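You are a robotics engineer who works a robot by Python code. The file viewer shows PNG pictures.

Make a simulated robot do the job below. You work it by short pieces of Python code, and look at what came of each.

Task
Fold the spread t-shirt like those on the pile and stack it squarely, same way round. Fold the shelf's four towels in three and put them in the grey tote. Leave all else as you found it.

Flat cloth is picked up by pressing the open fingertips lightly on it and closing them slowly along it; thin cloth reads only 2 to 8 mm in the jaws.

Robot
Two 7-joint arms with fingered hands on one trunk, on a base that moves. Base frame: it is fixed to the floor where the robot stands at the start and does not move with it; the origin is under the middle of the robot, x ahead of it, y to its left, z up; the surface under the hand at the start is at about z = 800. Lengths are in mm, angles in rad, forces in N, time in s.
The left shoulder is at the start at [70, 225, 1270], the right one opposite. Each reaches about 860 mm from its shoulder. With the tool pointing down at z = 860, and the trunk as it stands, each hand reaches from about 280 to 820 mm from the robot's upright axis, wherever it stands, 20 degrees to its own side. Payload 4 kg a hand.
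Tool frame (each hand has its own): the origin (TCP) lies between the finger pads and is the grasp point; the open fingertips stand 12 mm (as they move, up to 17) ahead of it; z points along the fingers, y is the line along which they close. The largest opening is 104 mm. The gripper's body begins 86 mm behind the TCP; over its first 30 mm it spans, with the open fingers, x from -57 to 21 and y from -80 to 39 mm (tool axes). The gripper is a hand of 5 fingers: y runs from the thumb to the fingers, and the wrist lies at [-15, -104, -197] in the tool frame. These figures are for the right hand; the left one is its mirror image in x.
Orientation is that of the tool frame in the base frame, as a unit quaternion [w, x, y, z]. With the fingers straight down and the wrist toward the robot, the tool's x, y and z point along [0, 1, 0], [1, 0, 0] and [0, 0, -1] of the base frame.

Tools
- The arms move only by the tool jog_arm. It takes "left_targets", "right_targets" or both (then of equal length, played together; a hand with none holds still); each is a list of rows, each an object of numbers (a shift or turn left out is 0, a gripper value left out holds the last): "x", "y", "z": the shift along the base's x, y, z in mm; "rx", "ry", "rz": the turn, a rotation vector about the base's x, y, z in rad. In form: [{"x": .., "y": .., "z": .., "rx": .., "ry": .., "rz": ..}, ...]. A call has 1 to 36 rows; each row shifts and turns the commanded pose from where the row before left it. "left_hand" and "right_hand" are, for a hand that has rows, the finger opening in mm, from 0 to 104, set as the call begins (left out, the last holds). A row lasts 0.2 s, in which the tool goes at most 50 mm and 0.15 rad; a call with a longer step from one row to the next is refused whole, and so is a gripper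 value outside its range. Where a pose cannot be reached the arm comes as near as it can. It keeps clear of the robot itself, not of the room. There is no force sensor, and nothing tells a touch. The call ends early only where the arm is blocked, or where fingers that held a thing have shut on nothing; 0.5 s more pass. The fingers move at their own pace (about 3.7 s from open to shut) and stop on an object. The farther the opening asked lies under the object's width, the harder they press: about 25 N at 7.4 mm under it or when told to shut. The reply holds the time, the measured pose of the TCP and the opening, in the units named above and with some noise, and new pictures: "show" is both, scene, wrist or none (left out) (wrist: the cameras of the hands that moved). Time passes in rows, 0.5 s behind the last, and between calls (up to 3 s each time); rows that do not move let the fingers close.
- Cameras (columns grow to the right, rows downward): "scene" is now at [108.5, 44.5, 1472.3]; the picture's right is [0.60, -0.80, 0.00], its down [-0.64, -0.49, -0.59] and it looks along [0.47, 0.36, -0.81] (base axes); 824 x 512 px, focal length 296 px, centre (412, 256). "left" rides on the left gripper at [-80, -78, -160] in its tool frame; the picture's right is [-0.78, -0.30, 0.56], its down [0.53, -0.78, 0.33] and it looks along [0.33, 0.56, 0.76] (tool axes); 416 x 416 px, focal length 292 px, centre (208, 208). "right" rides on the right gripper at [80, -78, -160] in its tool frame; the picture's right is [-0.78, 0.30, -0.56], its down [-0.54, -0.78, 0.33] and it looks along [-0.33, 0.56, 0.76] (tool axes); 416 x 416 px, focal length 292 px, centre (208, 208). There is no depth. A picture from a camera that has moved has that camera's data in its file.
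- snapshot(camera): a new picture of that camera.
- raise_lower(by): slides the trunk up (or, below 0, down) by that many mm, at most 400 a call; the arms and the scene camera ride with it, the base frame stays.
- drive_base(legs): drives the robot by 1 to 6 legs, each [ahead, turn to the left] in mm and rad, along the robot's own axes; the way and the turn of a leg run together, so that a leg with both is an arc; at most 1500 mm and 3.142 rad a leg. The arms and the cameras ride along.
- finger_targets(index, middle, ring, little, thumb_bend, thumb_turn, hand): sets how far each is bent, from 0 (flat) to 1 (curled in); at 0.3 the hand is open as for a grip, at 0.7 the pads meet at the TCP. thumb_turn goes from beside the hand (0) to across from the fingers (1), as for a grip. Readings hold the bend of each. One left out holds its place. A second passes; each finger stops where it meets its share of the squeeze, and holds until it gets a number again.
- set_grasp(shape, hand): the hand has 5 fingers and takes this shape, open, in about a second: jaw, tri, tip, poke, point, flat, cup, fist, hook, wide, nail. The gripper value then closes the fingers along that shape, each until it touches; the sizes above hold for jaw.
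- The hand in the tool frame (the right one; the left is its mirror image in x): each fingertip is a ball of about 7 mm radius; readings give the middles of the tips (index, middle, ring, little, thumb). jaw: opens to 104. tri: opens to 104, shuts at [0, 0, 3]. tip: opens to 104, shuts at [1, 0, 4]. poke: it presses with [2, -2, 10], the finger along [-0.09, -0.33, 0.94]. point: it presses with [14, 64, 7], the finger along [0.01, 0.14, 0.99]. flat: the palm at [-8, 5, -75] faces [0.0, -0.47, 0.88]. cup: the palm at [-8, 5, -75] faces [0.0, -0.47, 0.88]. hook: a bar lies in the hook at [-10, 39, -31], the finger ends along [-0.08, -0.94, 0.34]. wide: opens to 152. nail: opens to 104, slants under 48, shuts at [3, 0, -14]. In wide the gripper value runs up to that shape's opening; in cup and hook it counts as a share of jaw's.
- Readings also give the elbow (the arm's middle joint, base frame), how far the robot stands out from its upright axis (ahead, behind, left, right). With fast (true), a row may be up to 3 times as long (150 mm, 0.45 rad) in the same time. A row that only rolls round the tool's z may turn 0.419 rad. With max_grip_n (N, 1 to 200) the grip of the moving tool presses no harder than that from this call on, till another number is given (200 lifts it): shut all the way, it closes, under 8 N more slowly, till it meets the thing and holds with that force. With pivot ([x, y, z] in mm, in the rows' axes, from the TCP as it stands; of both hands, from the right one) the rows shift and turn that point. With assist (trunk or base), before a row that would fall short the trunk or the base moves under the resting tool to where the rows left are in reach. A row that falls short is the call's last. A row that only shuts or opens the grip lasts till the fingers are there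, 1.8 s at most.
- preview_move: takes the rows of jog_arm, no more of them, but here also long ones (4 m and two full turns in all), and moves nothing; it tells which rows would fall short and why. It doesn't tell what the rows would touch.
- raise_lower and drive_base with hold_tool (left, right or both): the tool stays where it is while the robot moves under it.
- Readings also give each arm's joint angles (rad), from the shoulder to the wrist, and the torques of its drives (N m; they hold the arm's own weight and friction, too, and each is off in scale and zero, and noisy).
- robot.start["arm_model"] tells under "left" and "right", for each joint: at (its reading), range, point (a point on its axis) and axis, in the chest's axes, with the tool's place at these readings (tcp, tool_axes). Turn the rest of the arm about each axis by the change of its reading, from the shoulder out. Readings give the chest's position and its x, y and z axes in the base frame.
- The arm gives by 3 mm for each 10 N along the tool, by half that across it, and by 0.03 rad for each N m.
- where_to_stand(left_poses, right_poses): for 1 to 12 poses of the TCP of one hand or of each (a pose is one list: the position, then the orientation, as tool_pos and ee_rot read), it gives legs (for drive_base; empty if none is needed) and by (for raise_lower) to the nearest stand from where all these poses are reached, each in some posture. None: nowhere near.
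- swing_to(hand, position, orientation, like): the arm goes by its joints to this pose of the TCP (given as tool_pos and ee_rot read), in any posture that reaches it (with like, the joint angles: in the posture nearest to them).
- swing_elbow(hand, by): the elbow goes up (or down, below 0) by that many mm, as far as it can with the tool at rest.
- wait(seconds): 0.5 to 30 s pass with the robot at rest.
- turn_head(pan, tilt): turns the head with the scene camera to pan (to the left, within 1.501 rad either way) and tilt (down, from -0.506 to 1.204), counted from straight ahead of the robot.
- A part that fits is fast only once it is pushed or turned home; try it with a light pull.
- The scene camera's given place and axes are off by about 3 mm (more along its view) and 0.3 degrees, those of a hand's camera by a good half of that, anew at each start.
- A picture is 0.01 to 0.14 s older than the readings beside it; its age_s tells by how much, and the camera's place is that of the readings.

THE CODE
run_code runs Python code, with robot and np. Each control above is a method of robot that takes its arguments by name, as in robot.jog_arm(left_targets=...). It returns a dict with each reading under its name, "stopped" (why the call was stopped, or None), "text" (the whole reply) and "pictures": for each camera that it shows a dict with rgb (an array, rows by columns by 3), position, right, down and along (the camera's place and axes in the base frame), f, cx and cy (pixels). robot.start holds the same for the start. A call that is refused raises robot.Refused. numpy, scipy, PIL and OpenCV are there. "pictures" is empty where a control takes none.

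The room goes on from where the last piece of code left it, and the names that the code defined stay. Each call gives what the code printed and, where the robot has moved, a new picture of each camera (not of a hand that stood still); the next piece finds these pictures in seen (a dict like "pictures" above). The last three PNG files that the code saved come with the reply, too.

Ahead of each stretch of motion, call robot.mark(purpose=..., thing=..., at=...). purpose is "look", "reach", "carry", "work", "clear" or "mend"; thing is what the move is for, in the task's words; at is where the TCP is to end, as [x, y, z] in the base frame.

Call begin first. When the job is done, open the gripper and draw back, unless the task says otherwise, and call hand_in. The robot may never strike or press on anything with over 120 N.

Request:
begin()

```text
The code runs in /workdir/runs/start0.
clock: 0.0
left_tool_pos: [321.9, 349.8, 1328.5]
left_ee_rot: [-0.001, 0.708, 0.706, -0.001]
left_grip_width: 103.7
left_shape: jaw
left_bend: [0.3, 0.3, 0.3, 0.3, 0.3, 0.97]
left_fingertips: [[-6.2, 58.8, 2.8], [10.9, 58.5, 4.2], [28.0, 59.7, -0.4], [43.9, 57.4, -19.4], [-0.7, -58.4, 2.0]]
left_joint angles: [0.723, 1.925, 0.141, 2.199, 1.988, -1.534, 0.63]
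left_joint torques: [1.71, 7.92, 4.11, -3.95, -0.52, 0.65, 0.02]
left_elbow: [7.0, 533.0, 1372.0]
right_tool_pos: [373.1, 30.0, 1400.4]
right_ee_rot: [-0.001, 0.708, 0.706, 0.001]
right_grip_width: 103.7
right_shape: jaw
right_bend: [0.3, 0.3, 0.3, 0.3, 0.3, 0.97]
right_fingertips: [[6.1, 57.2, 2.7], [-10.8, 59.5, 3.8], [-28.1, 59.0, 0.9], [-43.7, 57.5, -19.9], [0.7, -59.2, 2.6]]
right_joint angles: [2.435, 0.244, -1.384, 1.705, 1.817, -1.777, 1.51]
right_joint torques: [8.47, 1.89, 5.09, -3.42, -0.66, 0.1, -0.08]
right_elbow: [278.0, -286.0, 1520.0]
trunk travel left (down, up): [-765.0, 175.0]
robot x, y, heading: [0.9, -1.5, 0.003]
stands out: [450.0, 270.0, 610.0, 350.0]
chest position: [0.2, 0.2, 1270.4]
chest axes: [[1.0, 0.0, -0.0001], [0.0, 1.0, -0.0002], [0.0001, 0.0002, 1.0]]
head pan, tilt: [0.649, 0.941]
at 0 s; pictures: scene, right, left
```

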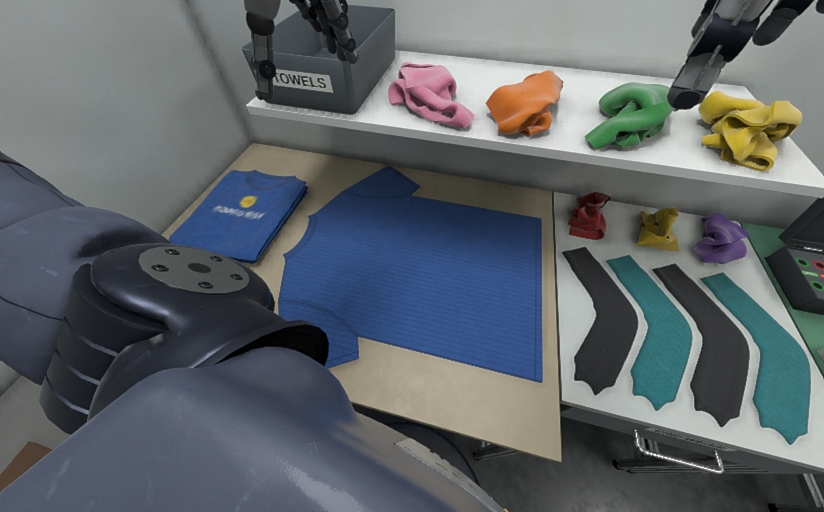

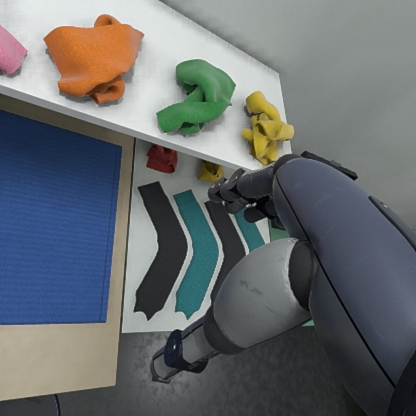

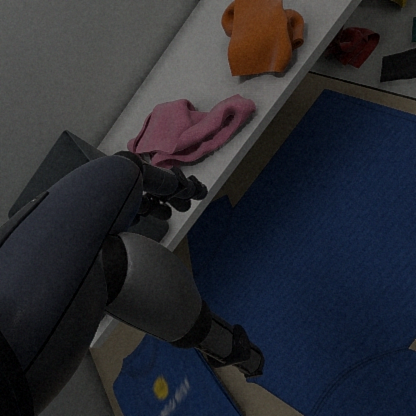

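```python
import numpy as np, cv2, json
from PIL import Image
print(robot.start.keys())
for k,v in robot.start.items():
    if k not in('pictures','text'): print(k, v)
P=robot.start['pictures']
for k,p in P.items():
    print(k,{a:b for a,b in p.items() if a!='rgb'})
def save(p,name,s=2,crop=None,gain=1.0):
    im=p['rgb']
    if crop: im=im[crop[1]:crop[3],crop[0]:crop[2]]
    im=np.clip(im.astype(float)*gain,0,255).astype(np.uint8)
    im=cv2.resize(im,None,fx=s,fy=s,interpolation=cv2.INTER_CUBIC)
    Image.fromarray(im).save(name)
save(P['scene'],'s0.png',2)
save(P['right'],'r0.png',2)
save(P['left'],'l0.png',2,gain=2.2)
print([m for m in dir(robot) if not m.startswith('_')])
```

```text
dict_keys(['stopped', 'text', 'clock', 'left_tool_pos', 'left_ee_rot', 'left_grip_width', 'left_shape', 'left_bend', 'left_fingertips', 'left_joint angles', 'left_joint torques', 'left_elbow', 'right_tool_pos', 'right_ee_rot', 'right_grip_width', 'right_shape', 'right_bend', 'right_fingertips', 'right_joint angles', 'right_joint torques', 'right_elbow', 'trunk travel left (down, up)', 'robot x, y, heading', 'stands out', 'chest position', 'chest axes', 'head pan, tilt', 'pictures', 'arm_model'])
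stopped None
clock 0.0
left_tool_pos [321.9, 349.8, 1328.5]
left_ee_rot [-0.001, 0.708, 0.706, -0.001]
left_grip_width 103.7
left_shape jaw
left_bend [0.3, 0.3, 0.3, 0.3, 0.3, 0.97]
left_fingertips [[-6.2, 58.8, 2.8], [10.9, 58.5, 4.2], [28.0, 59.7, -0.4], [43.9, 57.4, -19.4], [-0.7, -58.4, 2.0]]
left_joint angles [0.723, 1.925, 0.141, 2.199, 1.988, -1.534, 0.63]
left_joint torques [1.71, 7.92, 4.11, -3.95, -0.52, 0.65, 0.02]
left_elbow [7.0, 533.0, 1372.0]
right_tool_pos [373.1, 30.0, 1400.4]
right_ee_rot [-0.001, 0.708, 0.706, 0.001]
right_grip_width 103.7
right_shape jaw
right_bend [0.3, 0.3, 0.3, 0.3, 0.3, 0.97]
right_fingertips [[6.1, 57.2, 2.7], [-10.8, 59.5, 3.8], [-28.1, 59.0, 0.9], [-43.7, 57.5, -19.9], [0.7, -59.2, 2.6]]
right_joint angles [2.435, 0.244, -1.384, 1.705, 1.817, -1.777, 1.51]
right_joint torques [8.47, 1.89, 5.09, -3.42, -0.66, 0.1, -0.08]
right_elbow [278.0, -286.0, 1520.0]
trunk travel left (down, up) [-765.0, 175.0]
robot x, y, heading [0.9, -1.5, 0.003]
stands out [450.0, 270.0, 610.0, 350.0]
chest position [0.2, 0.2, 1270.4]
chest axes [[1.0, 0.0, -0.0001], [0.0, 1.0, -0.0002], [0.0001, 0.0002, 1.0]]
head pan, tilt [0.649, 0.941]
arm_model {'left': {'at': [0.72222, 1.92562, 0.1412, 2.19894, 1.98758, -1.53484, 0.62989], 'range': [[-1.15192, 2.96706], [-0.40143, 2.56563], [-2.56563, 2.56563], [0.03491, 2.51327], [-2.86234, 2.86234], [-2.00713, 2.00713], [-3.00197, 3.00197]], 'point': [[69.8, 154.8, 0.1], [69.8, 224.8, 0.1], [47.1, 317.6, 25.9], [7.2, 533.2, 101.2], [77.2, 489.3, 159.6], [217.4, 364.8, 255.8], [250.5, 364.6, 211.9]], 'axis': [[0.0, -1.0, -0.0002], [0.7502, -0.0001, 0.6612], [0.2297, -0.9377, -0.2608], [0.7194, 0.344, -0.6035], [-0.6654, 0.5906, -0.4565], [-0.4735, -0.8067, -0.3535], [-0.6006, 0.0022, 0.7995]], 'slides': [False,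 False, False, False, False, False, False], 'tcp': [321.5, 349.4, 58.4], 'tool_axes': [[0.0031, 1.0, -0.0004], [1.0, -0.0031, -0.0015], [-0.0015, -0.0004, -1.0]]}, 'right': {'at': [2.43526, 0.24452, -1.38335, 1.70501, 1.81776, -1.77622, 1.50936], 'range': [[-1.15192, 2.96706], [-0.40143, 2.56563], [-2.56563, 2.56563], [0.03491, 2.51327], [-2.86234, 2.86234], [-2.00713, 2.00713], [-3.00197, 3.00197]], 'point': [[69.8, -155.2, 0.0], [69.8, -225.2, 0.0], [132.2, -249.2, 73.1], [277.9, -286.1, 249.7], [283.3, -191.4, 285.0], [268.1, 14.6, 327.3], [301.2, 14.5, 283.4]], 'axis': [[0.0, -1.0, -0.0002], [0.7609, 0.0001, -0.6489], [0.6296, -0.2422, 0.7382], [-0.7768, -0.181, 0.6032], [-0.0718, 0.977, 0.2006], [0.7965, -0.0649, 0.6011], [0.6023, -0.0006, -0.7982]], 'slides': [False, False, False, False, False, False, False], 'tcp': [372.7, 29.6, 130.2], 'tool_axes': [[0.003, 1.0, 0.0016], [1.0, -0.003, 0.0006], [0.0006, 0.0016, -1.0]]}}
scene {'position': array([ 108.5,   44.5, 1472.3]), 'right': array([ 6.041e-01, -7.969e-01,  1.000e-04]), 'down': array([-0.6441, -0.4882, -0.5889]), 'along': array([ 0.4693,  0.3557, -0.8082]), 'f': 295.7, 'cx': 412.0, 'cy': 256.0, 'age_s': 0.025}
right {'position': array([ 294.8,  110.5, 1560.7]), 'right': array([ 0.2939, -0.7778,  0.5556]), 'down': array([-0.7782, -0.5322, -0.3333]), 'along': array([ 0.555 , -0.3344, -0.7617]), 'f': 292.5, 'cx': 208.0, 'cy': 208.0, 'age_s': 0.033}
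left {'position': array([ 242.8,  270.2, 1489.3]), 'right': array([-0.2993, -0.7756, -0.5557]), 'down': array([-0.7761,  0.5367, -0.3311]), 'along': array([ 0.5551,  0.3322, -0.7626]), 'f': 292.5, 'cx': 208.0, 'cy': 208.0, 'age_s': 0.038}
['Refused', 'start']
at 0 s; pictures: s0.png, r0.png, l0.png
```

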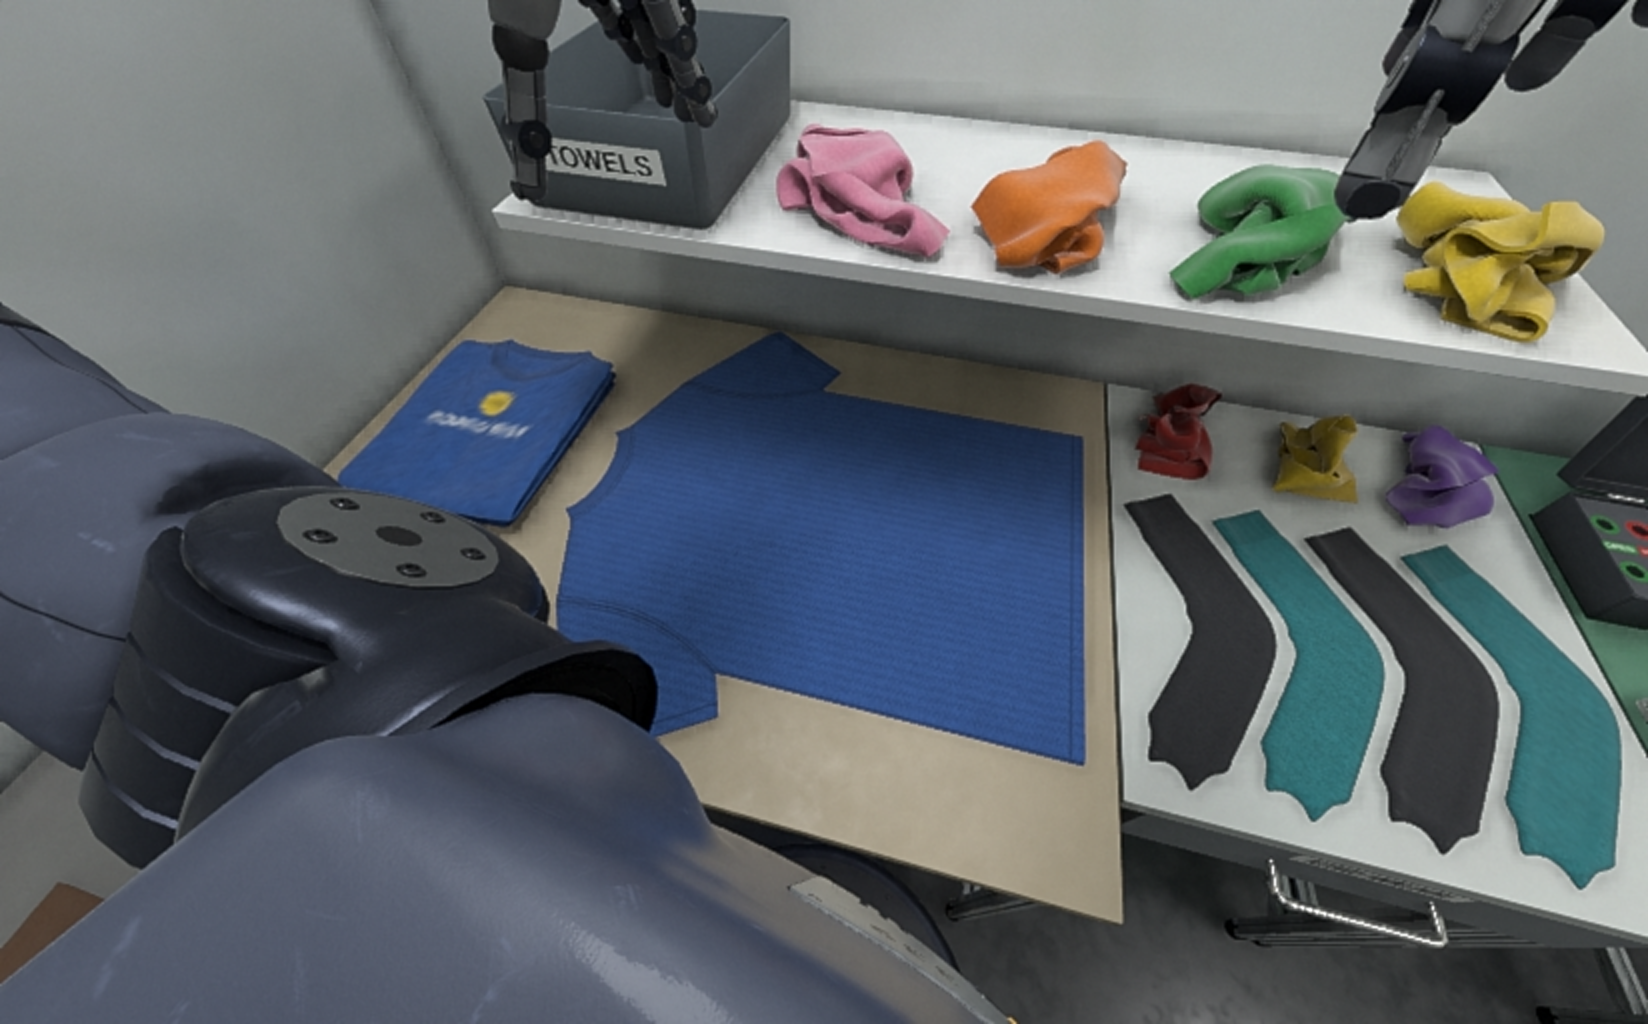

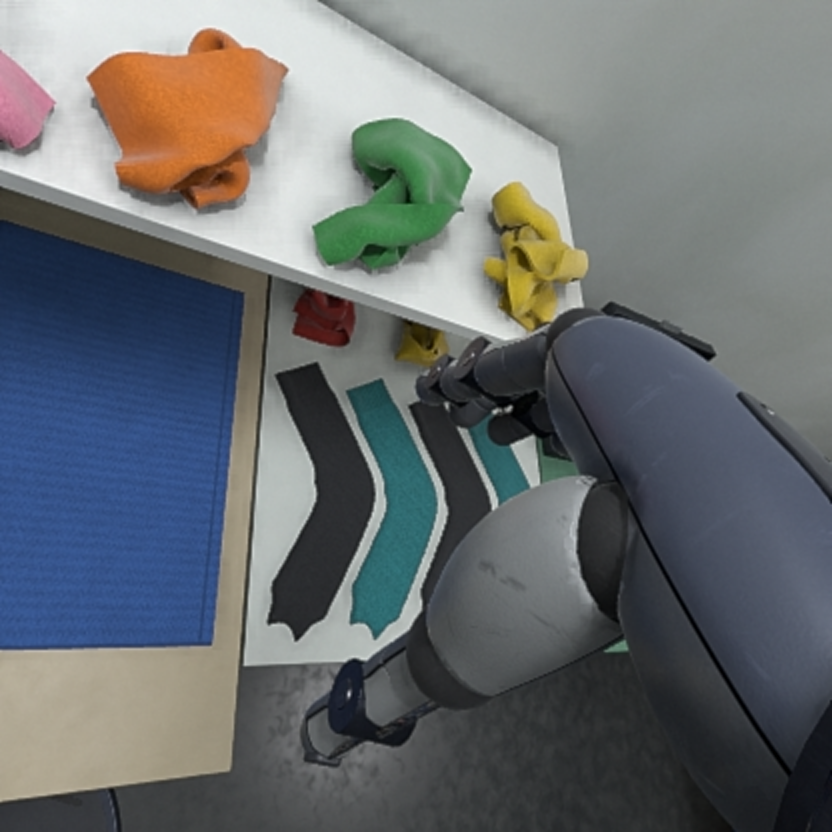

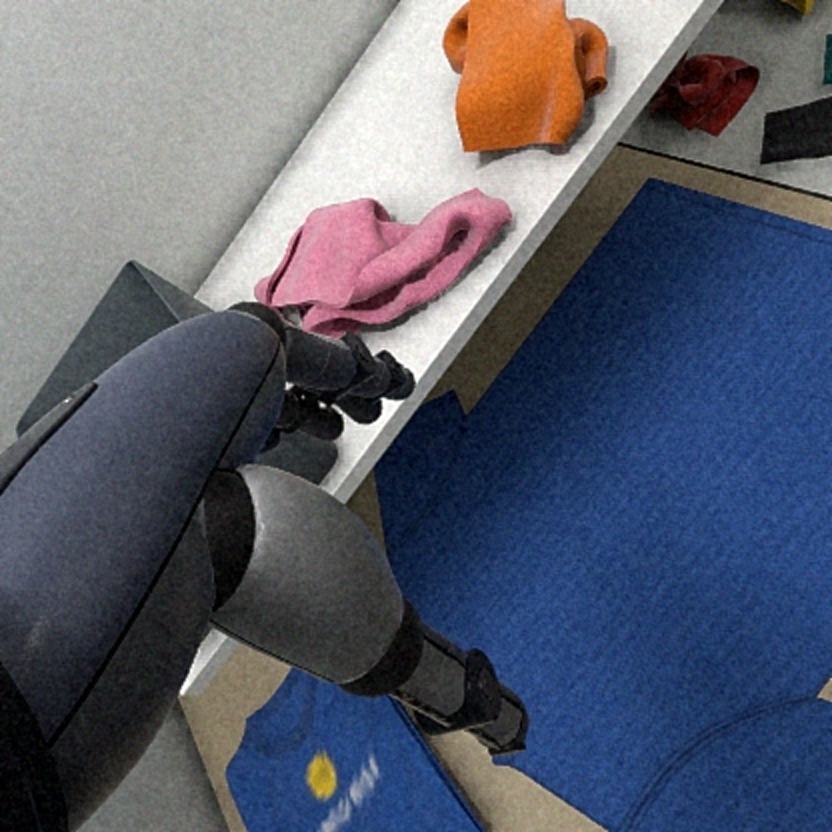

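```python
def ray(p,u,v):
    d=np.array(p['along'])+np.array(p['right'])*(u-p['cx'])/p['f']+np.array(p['down'])*(v-p['cy'])/p['f']
    return np.array(p['position'],float),d/np.linalg.norm(d)
def onz(p,u,v,z):
    o,d=ray(p,u,v); return o+d*(z-o[2])/d[2]
def proj(p,X):
    X=np.asarray(X,float)-np.array(p['position'])
    a=X@np.array(p['along'])
    return np.stack([p['cx']+p['f']*(X@np.array(p['right']))/a,p['cy']+p['f']*(X@np.array(p['down']))/a],-1)
def tri(*obs):
    A=np.zeros((3,3));b=np.zeros(3);R=[]
    for p,u,v in obs:
        o,d=ray(p,u,v);M=np.eye(3)-np.outer(d,d);A+=M;b+=M@o;R.append((o,M))
    X=np.linalg.solve(A,b)
    return X.round(1),[round(float(np.linalg.norm(M@(X-o))),1) for o,M in R]
S,Rr,L=P['scene'],P['right'],P['left']
print('hem far',tri((S,541,218),(Rr,122,146.5),(L,325,89.5)))
print('hem near',tri((S,542,381.5),(Rr,106,322.5)))
print('table corner',tri((S,561,461),(Rr,115.5,385)))
print('sock',tri((S,585,247),(Rr,159,181),))
print('shelf corner far right',tri((S,745,86),(Rr,279,73)))
print('shelf near left',tri((S,247,106),(L,90,346)))
print('green',tri((S,586,136),(Rr,157,114)),tri((S,594,149),(Rr,163,132)))
print('orange',tri((S,487,103),(Rr,44,39),(L,232,75)))
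print('sleeve far',tri((S,419,186),(L,228,195)))
print('logo',tri((S,248.5,201.5),(L,161,388)))
def topview(p,z,xr,yr,s=1.0,name=None,gain=1.0,grid=100,Rm=None,marks=None):
    # rows: x decreasing ; cols: y decreasing ; frame given by Rm (2x3 affine from work frame to base)
    xs=np.arange(xr[1],xr[0],-1/s);ys=np.arange(yr[1],yr[0],-1/s)
    X,Y=np.meshgrid(xs,ys,indexing='ij')
    if Rm is not None:
        X,Y=Rm[0,0]*X+Rm[0,1]*Y+Rm[0,2],Rm[1,0]*X+Rm[1,1]*Y+Rm[1,2]
    W=np.stack([X,Y,np.full_like(X,z)],-1)
    uv=proj(p,W).astype(np.float32)
    bad=((W-np.array(p['position']))@np.array(p['along']))<=0
    uv[bad]=-100
    im=cv2.remap(p['rgb'],uv[...,0]-0.5,uv[...,1]-0.5,cv2.INTER_CUBIC)
    im=np.clip(im*float(gain),0,255).astype(np.uint8)
    raw=im.copy()
    if grid:
        ov=im.copy()
        for x in np.arange(np.ceil(xr[0]/grid)*grid,xr[1]+1,grid):
            r=int(round((xr[1]-x)*s));cv2.line(ov,(0,r),(im.shape[1],r),(255,255,255),1)
        for y in np.arange(np.ceil(yr[0]/grid)*grid,yr[1]+1,grid):
            c=int(round((yr[1]-y)*s));cv2.line(ov,(c,0),(c,im.shape[0]),(255,255,255),1)
        im=cv2.addWeighted(ov,0.3,im,0.7,0)
        for x in np.arange(np.ceil(xr[0]/grid)*grid,xr[1]+1,grid):
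            r=int(round((xr[1]-x)*s));cv2.putText(im,str(int(x)),(2,r-2),0,0.45,(255,0,0),1,cv2.LINE_AA)
        for y in np.arange(np.ceil(yr[0]/grid)*grid,yr[1]+1,grid):
            c=int(round((yr[1]-y)*s));cv2.putText(im,str(int(y)),(c+2,12),0,0.45,(255,0,0),1,cv2.LINE_AA)
    if marks:
        for m in marks:
            cv2.drawMarker(im,(int(round((yr[1]-m[1])*s)),int(round((xr[1]-m[0])*s))),(255,0,255),cv2.MARKER_CROSS,10,1)
    if name: Image.fromarray(im).save(name)
    return raw
_=topview(S,800,(-100,1300),(-600,1400),0.7,'t0.png')
```

```text
hem far (array([854.9, 112.2, 800. ]), [3.2, 4.2, 3.5])
hem near (array([397.9, -80.1, 807.3]), [2.2, 2.2])
table corner (array([ 289.2, -166.2,  798.7]), [2.0, 2.0])
sock (array([837.2, -36.6, 787.9]), [1.8, 1.8])
shelf corner far right (array([1159.5, -134.5, 1146.6]), [1.8, 1.8])
shelf near left (array([ 394.1,  702.2, 1153.7]), [2.3, 2.3])
green (array([ 693.,   93., 1165.]), [3.0, 3.0]) (array([ 670.6,   68.3, 1160.2]), [2.0, 2.0])
orange (array([ 655.1,  281.5, 1183.5]), [4.4, 4.2, 0.9])
sleeve far (array([731.2, 488.5, 816.3]), [1.0, 1.0])
logo (array([339., 858., 832.]), [2.7, 2.7])
at 0 s; pictures: t0.png
```

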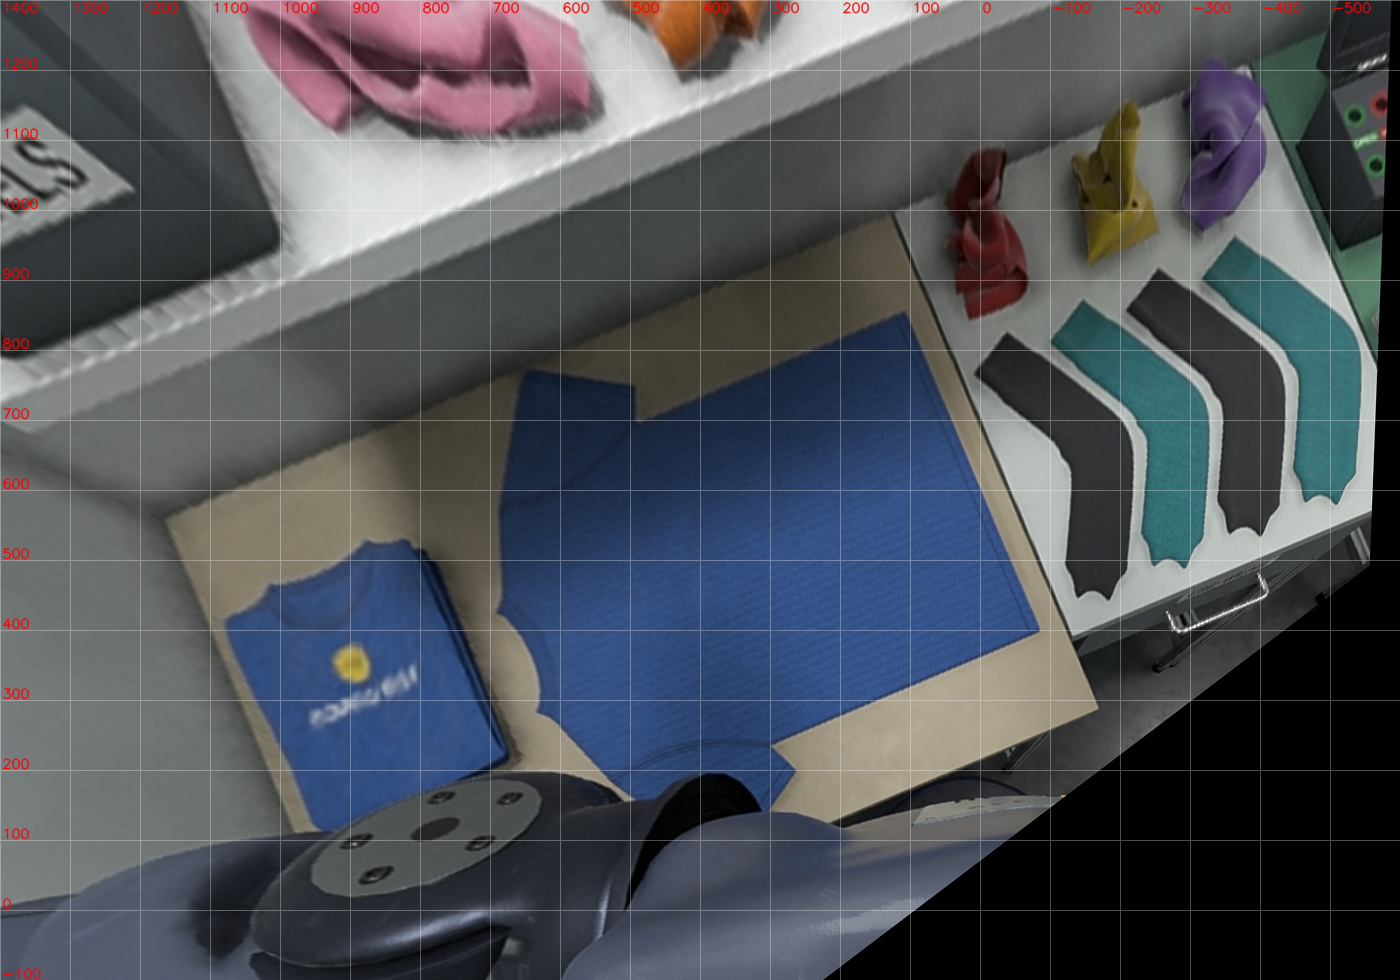

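```python
TH=0.399
c_,s_=np.cos(TH),np.sin(TH)
RM=np.array([[c_,-s_,0],[s_,c_,0]])
RW=np.array([[c_,-s_,0],[s_,c_,0],[0,0,1]])
def W2B(w): return RW@np.asarray(w,float)
def B2W(b): return RW.T@np.asarray(b,float)
def tv(p,z,ur,vr,s=1.0,name=None,**k): return topview(p,z,ur,vr,s,name,Rm=RM,**k)
def pw(p,u,v,z): return B2W(onz(p,u,v,z)).round(1)
_=tv(S,802,(100,1050),(-400,950),1.1,'t0.png',gain=1.3)
_=tv(S,1150,(550,1100),(-650,600),1.2,'t1.png')
save(S,'pile.png',6,crop=(150,150,330,280),gain=1.3)
```

```text
at 0 s; pictures: t0.png, t1.png, pile.png
```

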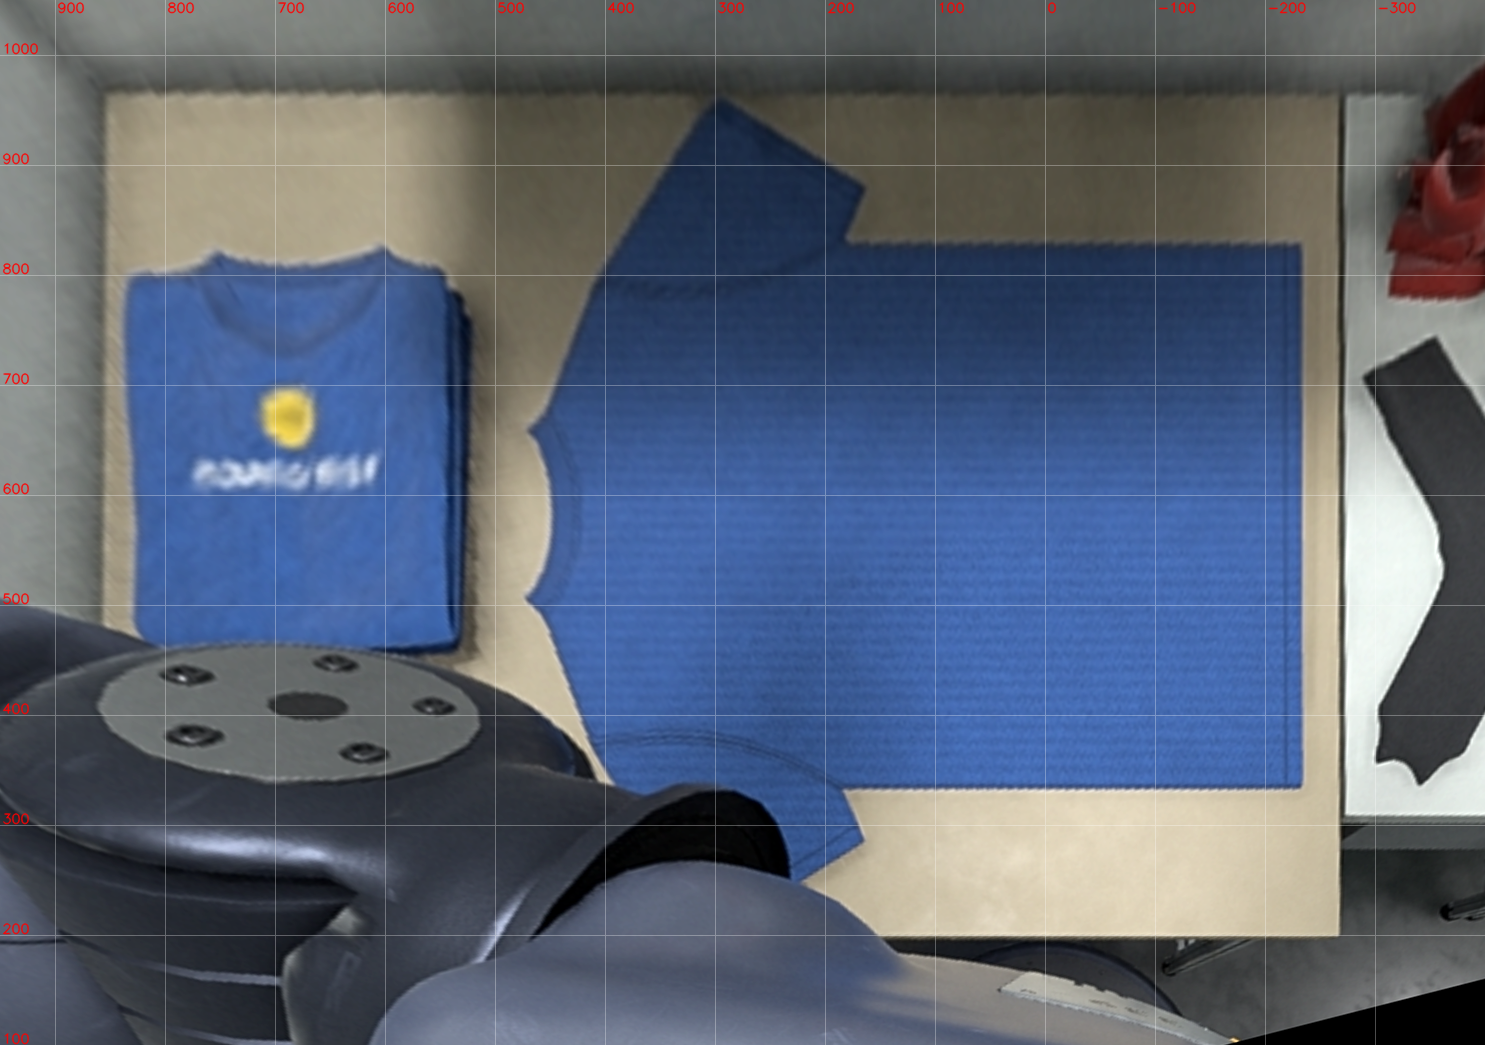

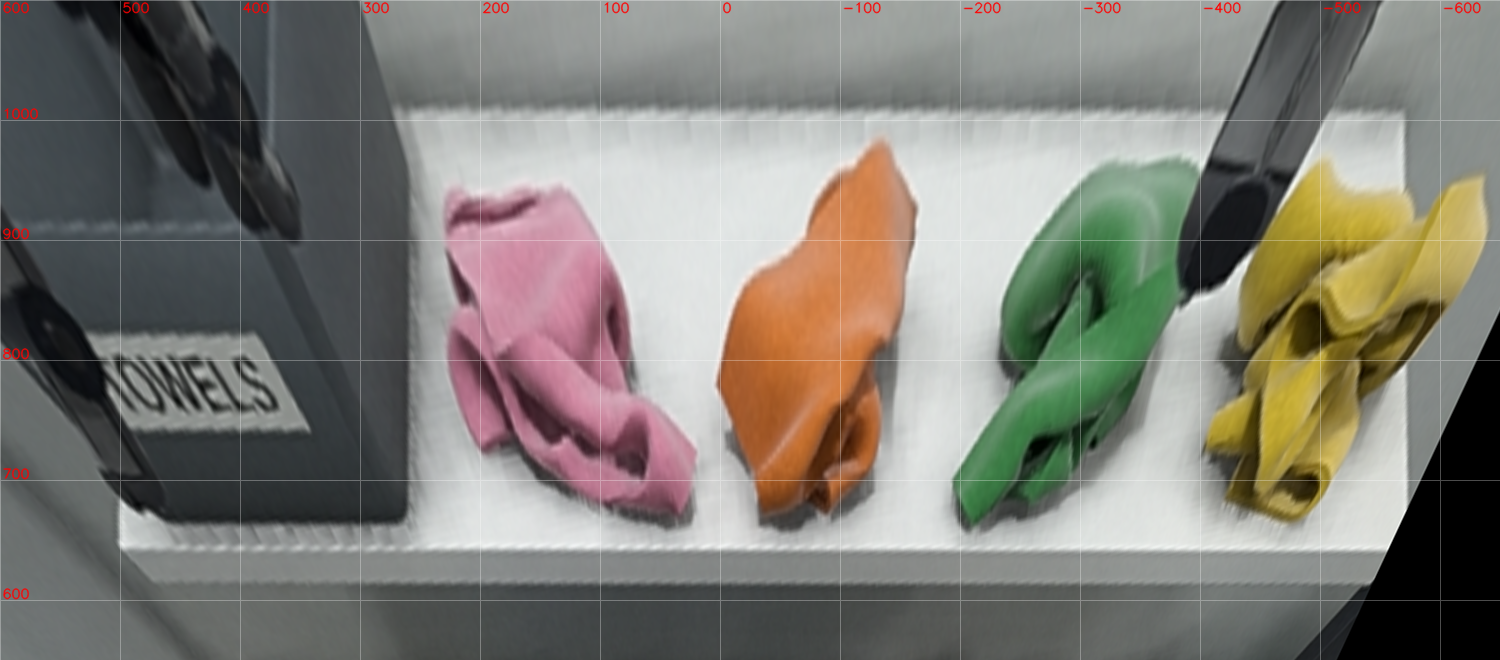

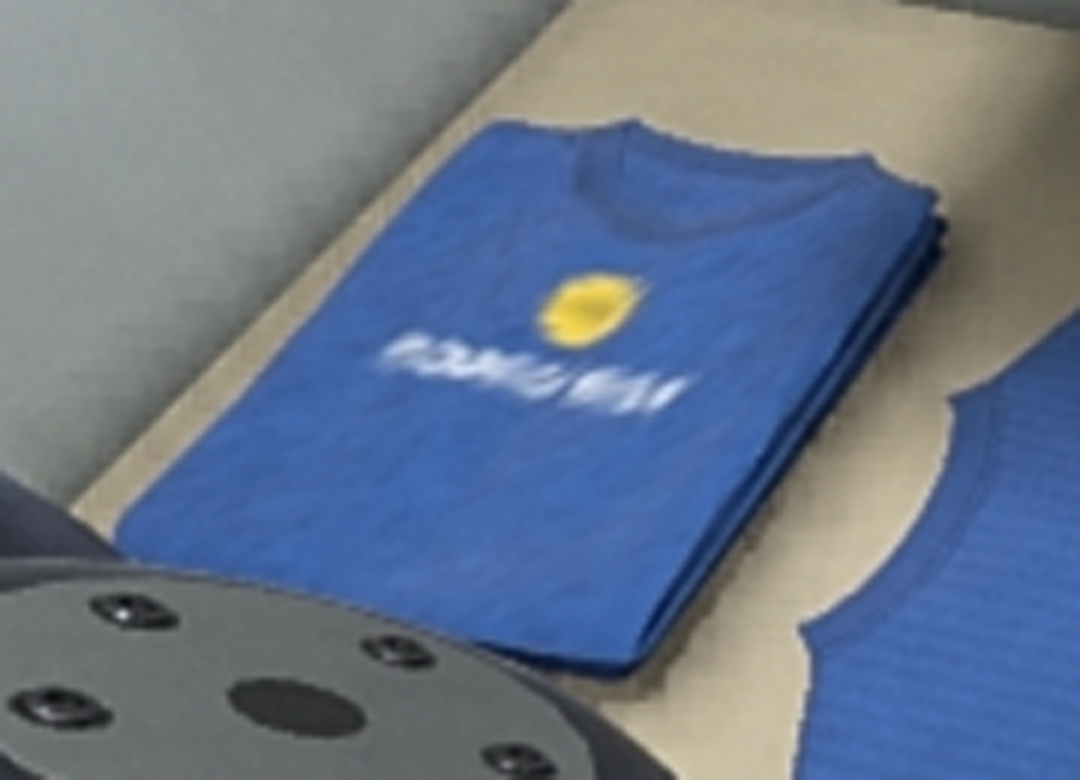

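```python
robot.mark(purpose="look",thing="table, shelf and floor",at=[373,30,1400])
r=robot.turn_head(pan=-0.3,tilt=1.2)
S1=r['pictures']['scene'];print({a:b for a,b in S1.items() if a!='rgb'})
save(S1,'a.png',2,gain=1.3)
```

```text
{'position': array([ 103.6,  -16.2, 1455.5]), 'right': array([-2.942e-01, -9.557e-01,  2.000e-04]), 'down': array([-0.8905,  0.274 , -0.3632]), 'along': array([ 0.3471, -0.107 , -0.9317]), 'f': 295.7, 'cx': 412.0, 'cy': 256.0, 'age_s': 0.028}
at 2 s; pictures: scene, a.png
```

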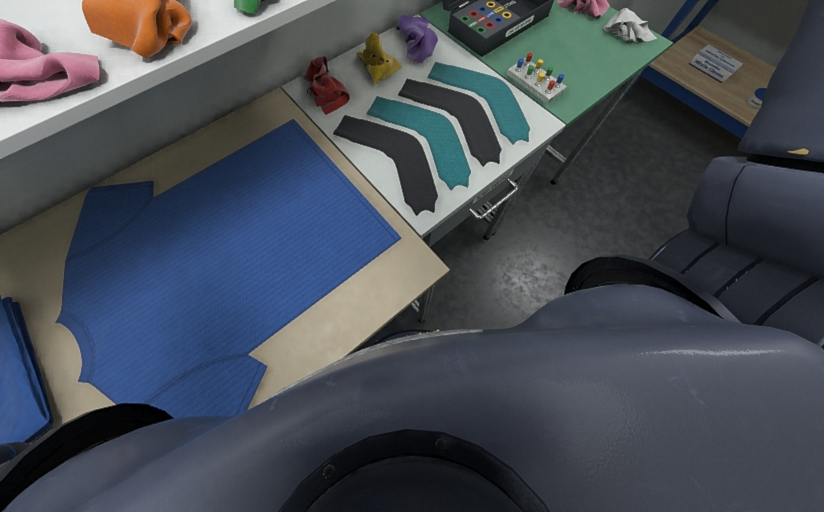

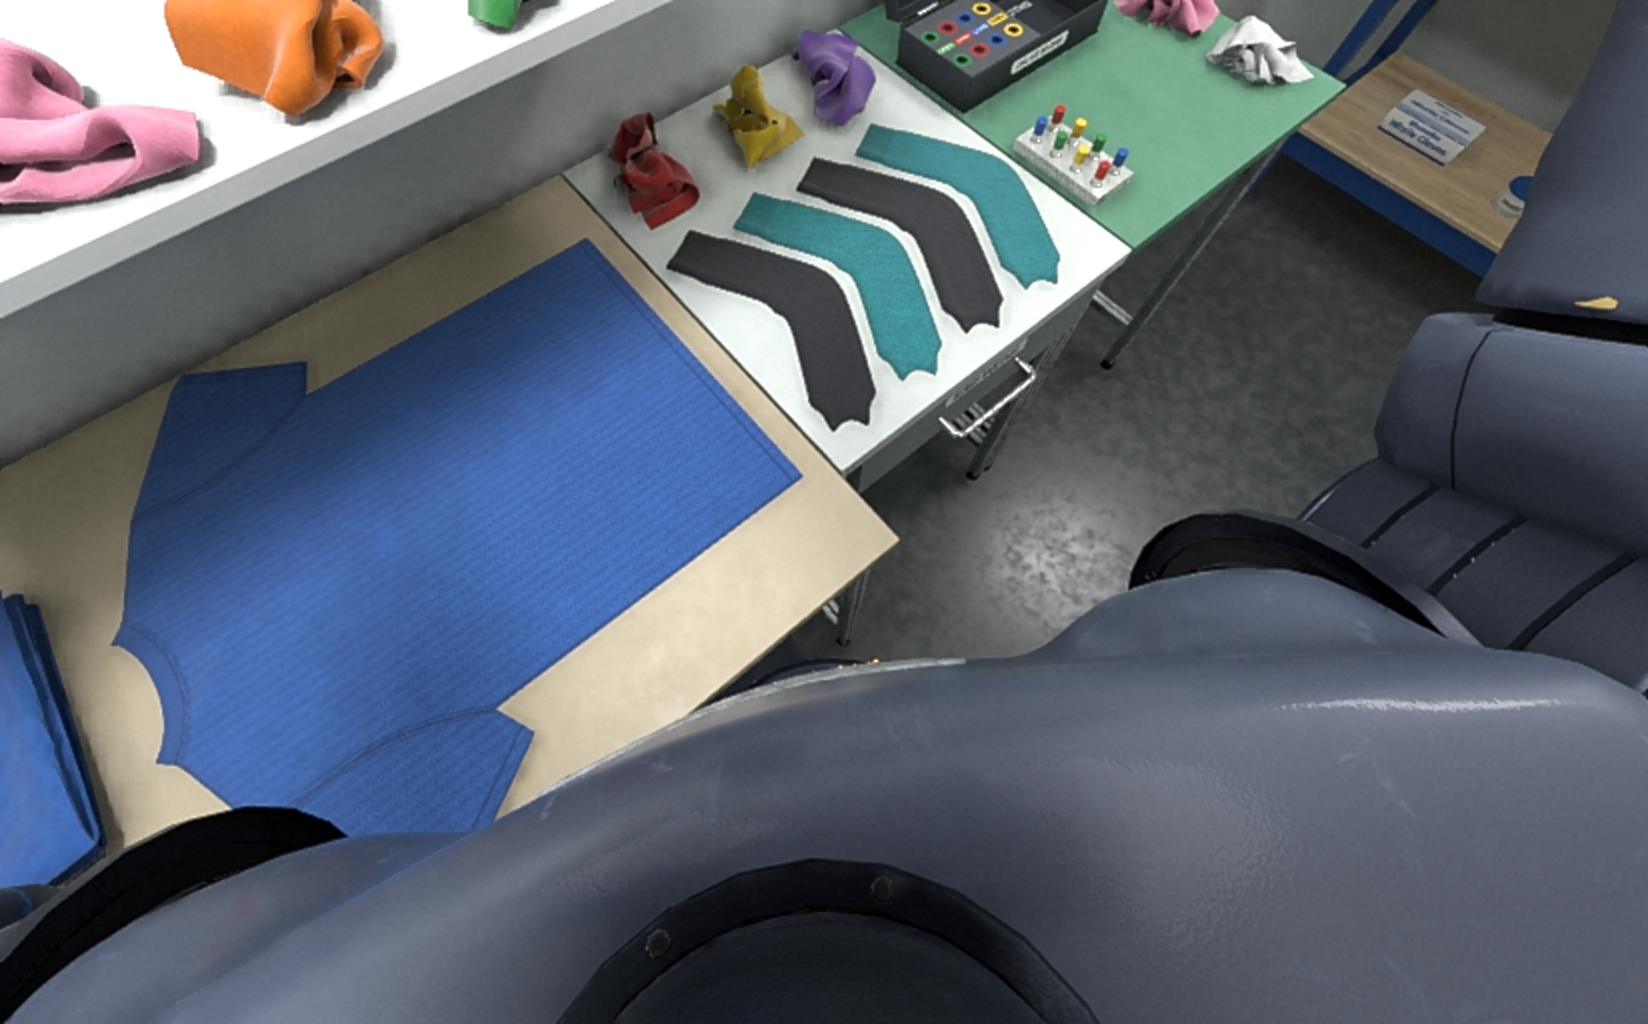

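```python
r=robot.turn_head(pan=1.2,tilt=0.45)
S2=r['pictures']['scene'];print({a:b for a,b in S2.items() if a!='rgb'})
save(S2,'a.png',2,gain=1.2)
_=tv(S1,802,(100,1050),(-400,950),1.1,'t0.png',gain=1.3)
```

```text
{'position': array([  83.5,   85.9, 1513.6]), 'right': array([ 0.9318, -0.363 ,  0.    ]), 'down': array([-0.1583, -0.4062, -0.9   ]), 'along': array([ 0.3267,  0.8386, -0.436 ]), 'f': 295.7, 'cx': 412.0, 'cy': 256.0, 'age_s': 0.035}
at 4 s; pictures: scene, a.png, t0.png
```

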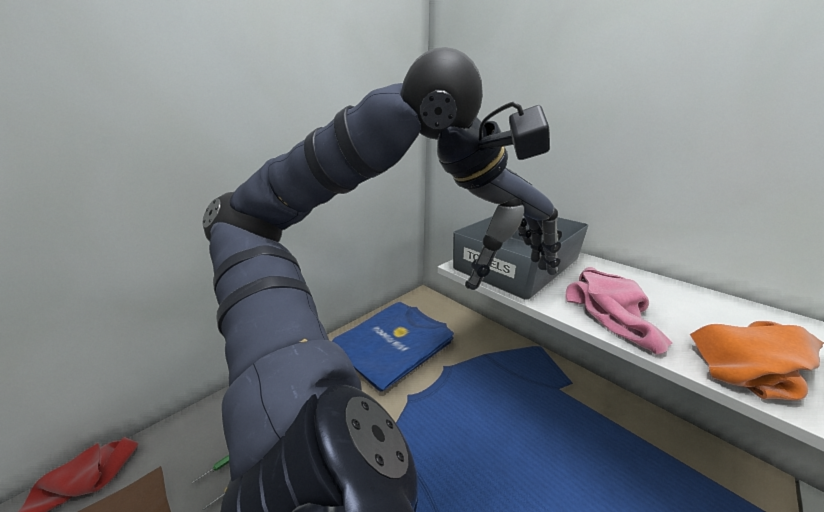

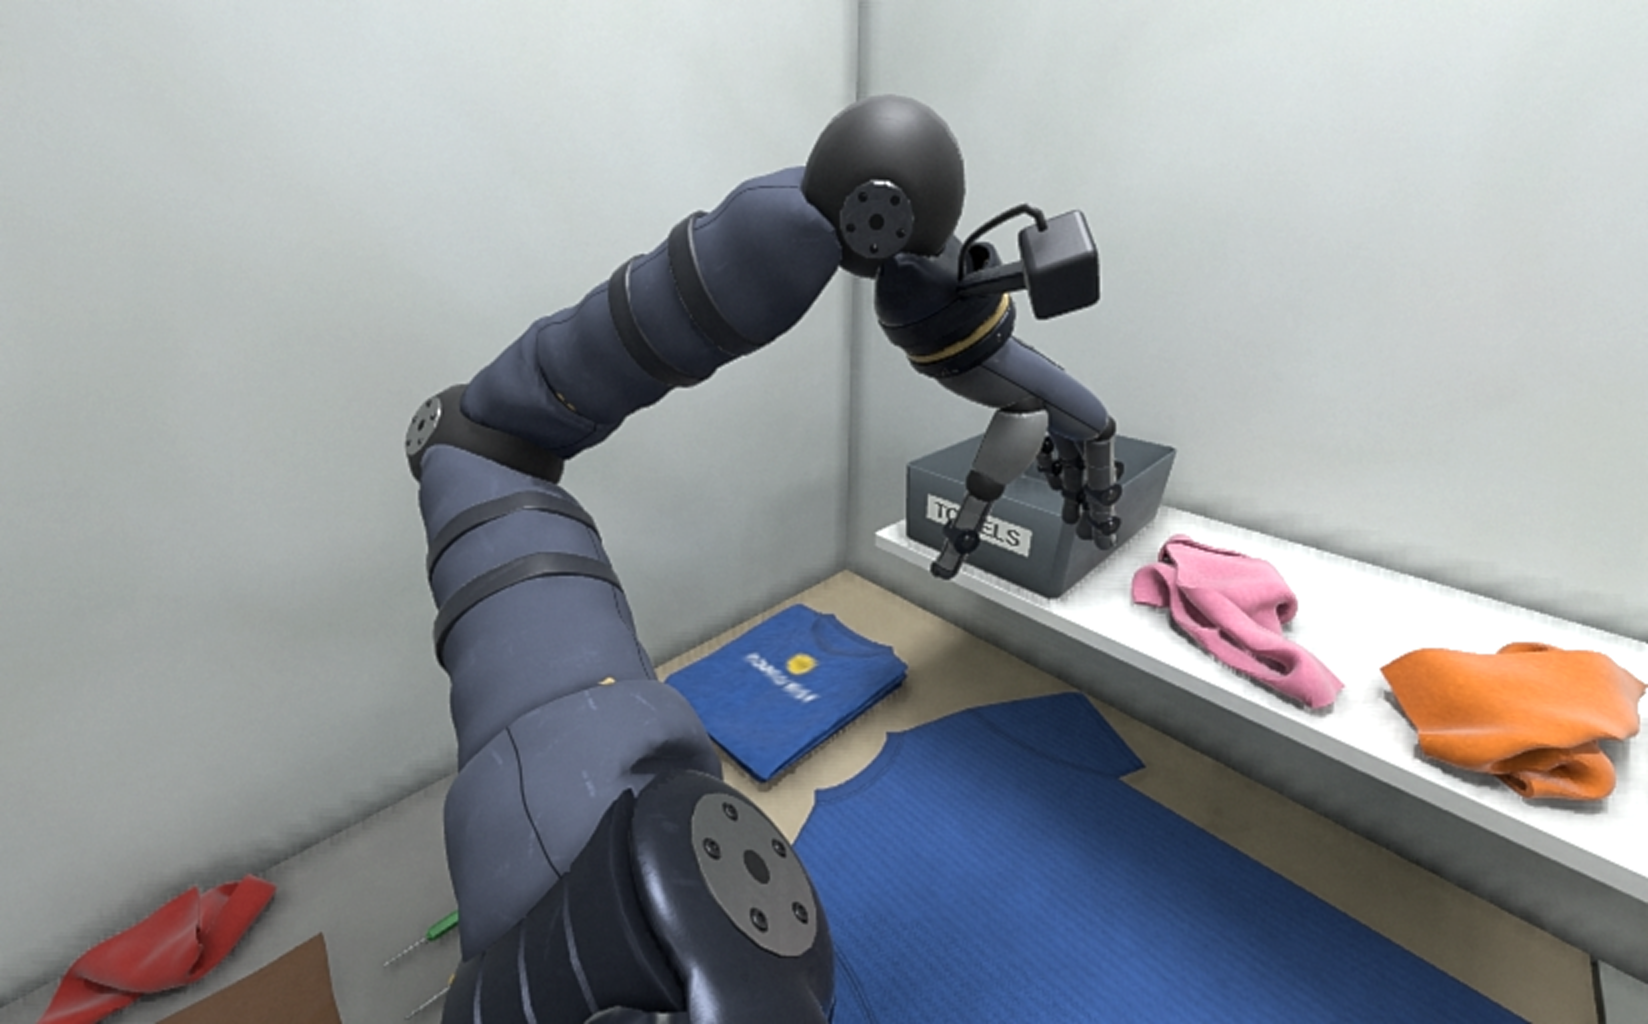

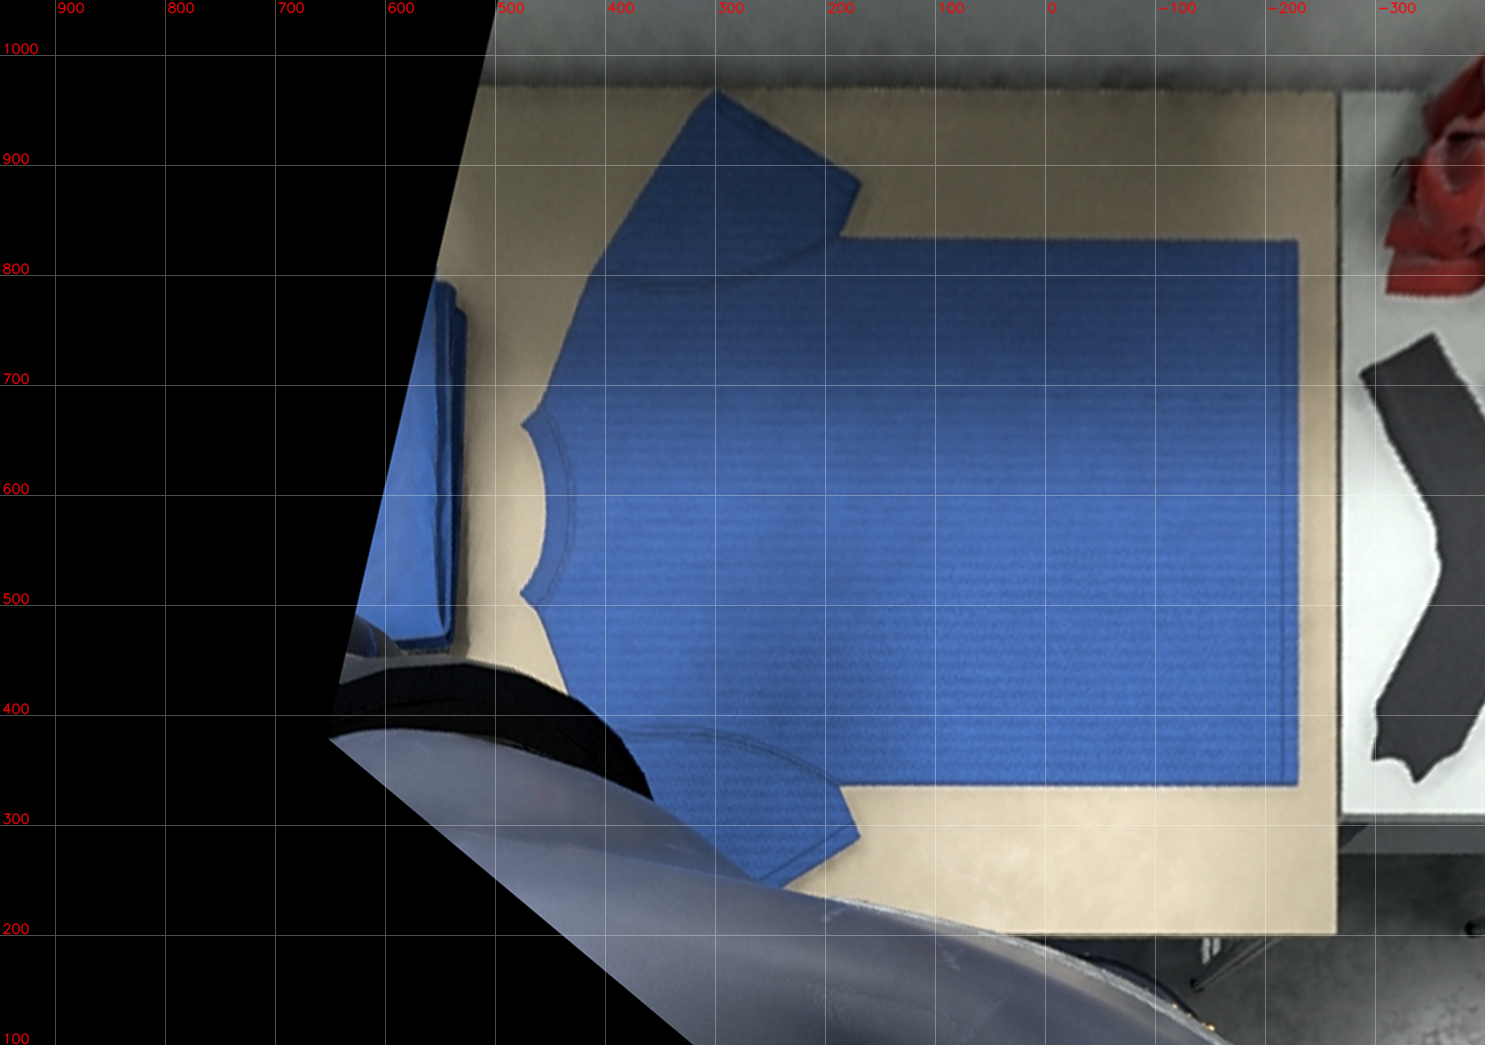

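```python
r=robot.turn_head(pan=1.5,tilt=0.95)
S3=r['pictures']['scene'];print({a:b for a,b in S3.items() if a!='rgb'})
save(S3,'a.png',2,gain=1.2)
_=tv(S3,800,(-700,1050),(-100,1100),0.7,'t0.png',gain=1.3)
save(S2,'pile.png',7,crop=(320,290,470,400),gain=1.3)
```

```text
{'position': array([  55.3,   72.8, 1471.7]), 'right': array([ 9.975e-01, -7.060e-02, -1.000e-04]), 'down': array([-0.0575, -0.8114, -0.5817]), 'along': array([ 0.041 ,  0.5802, -0.8134]), 'f': 295.7, 'cx': 412.0, 'cy': 256.0, 'age_s': 0.036}
at 5 s; pictures: scene, a.png, t0.png, pile.png
```

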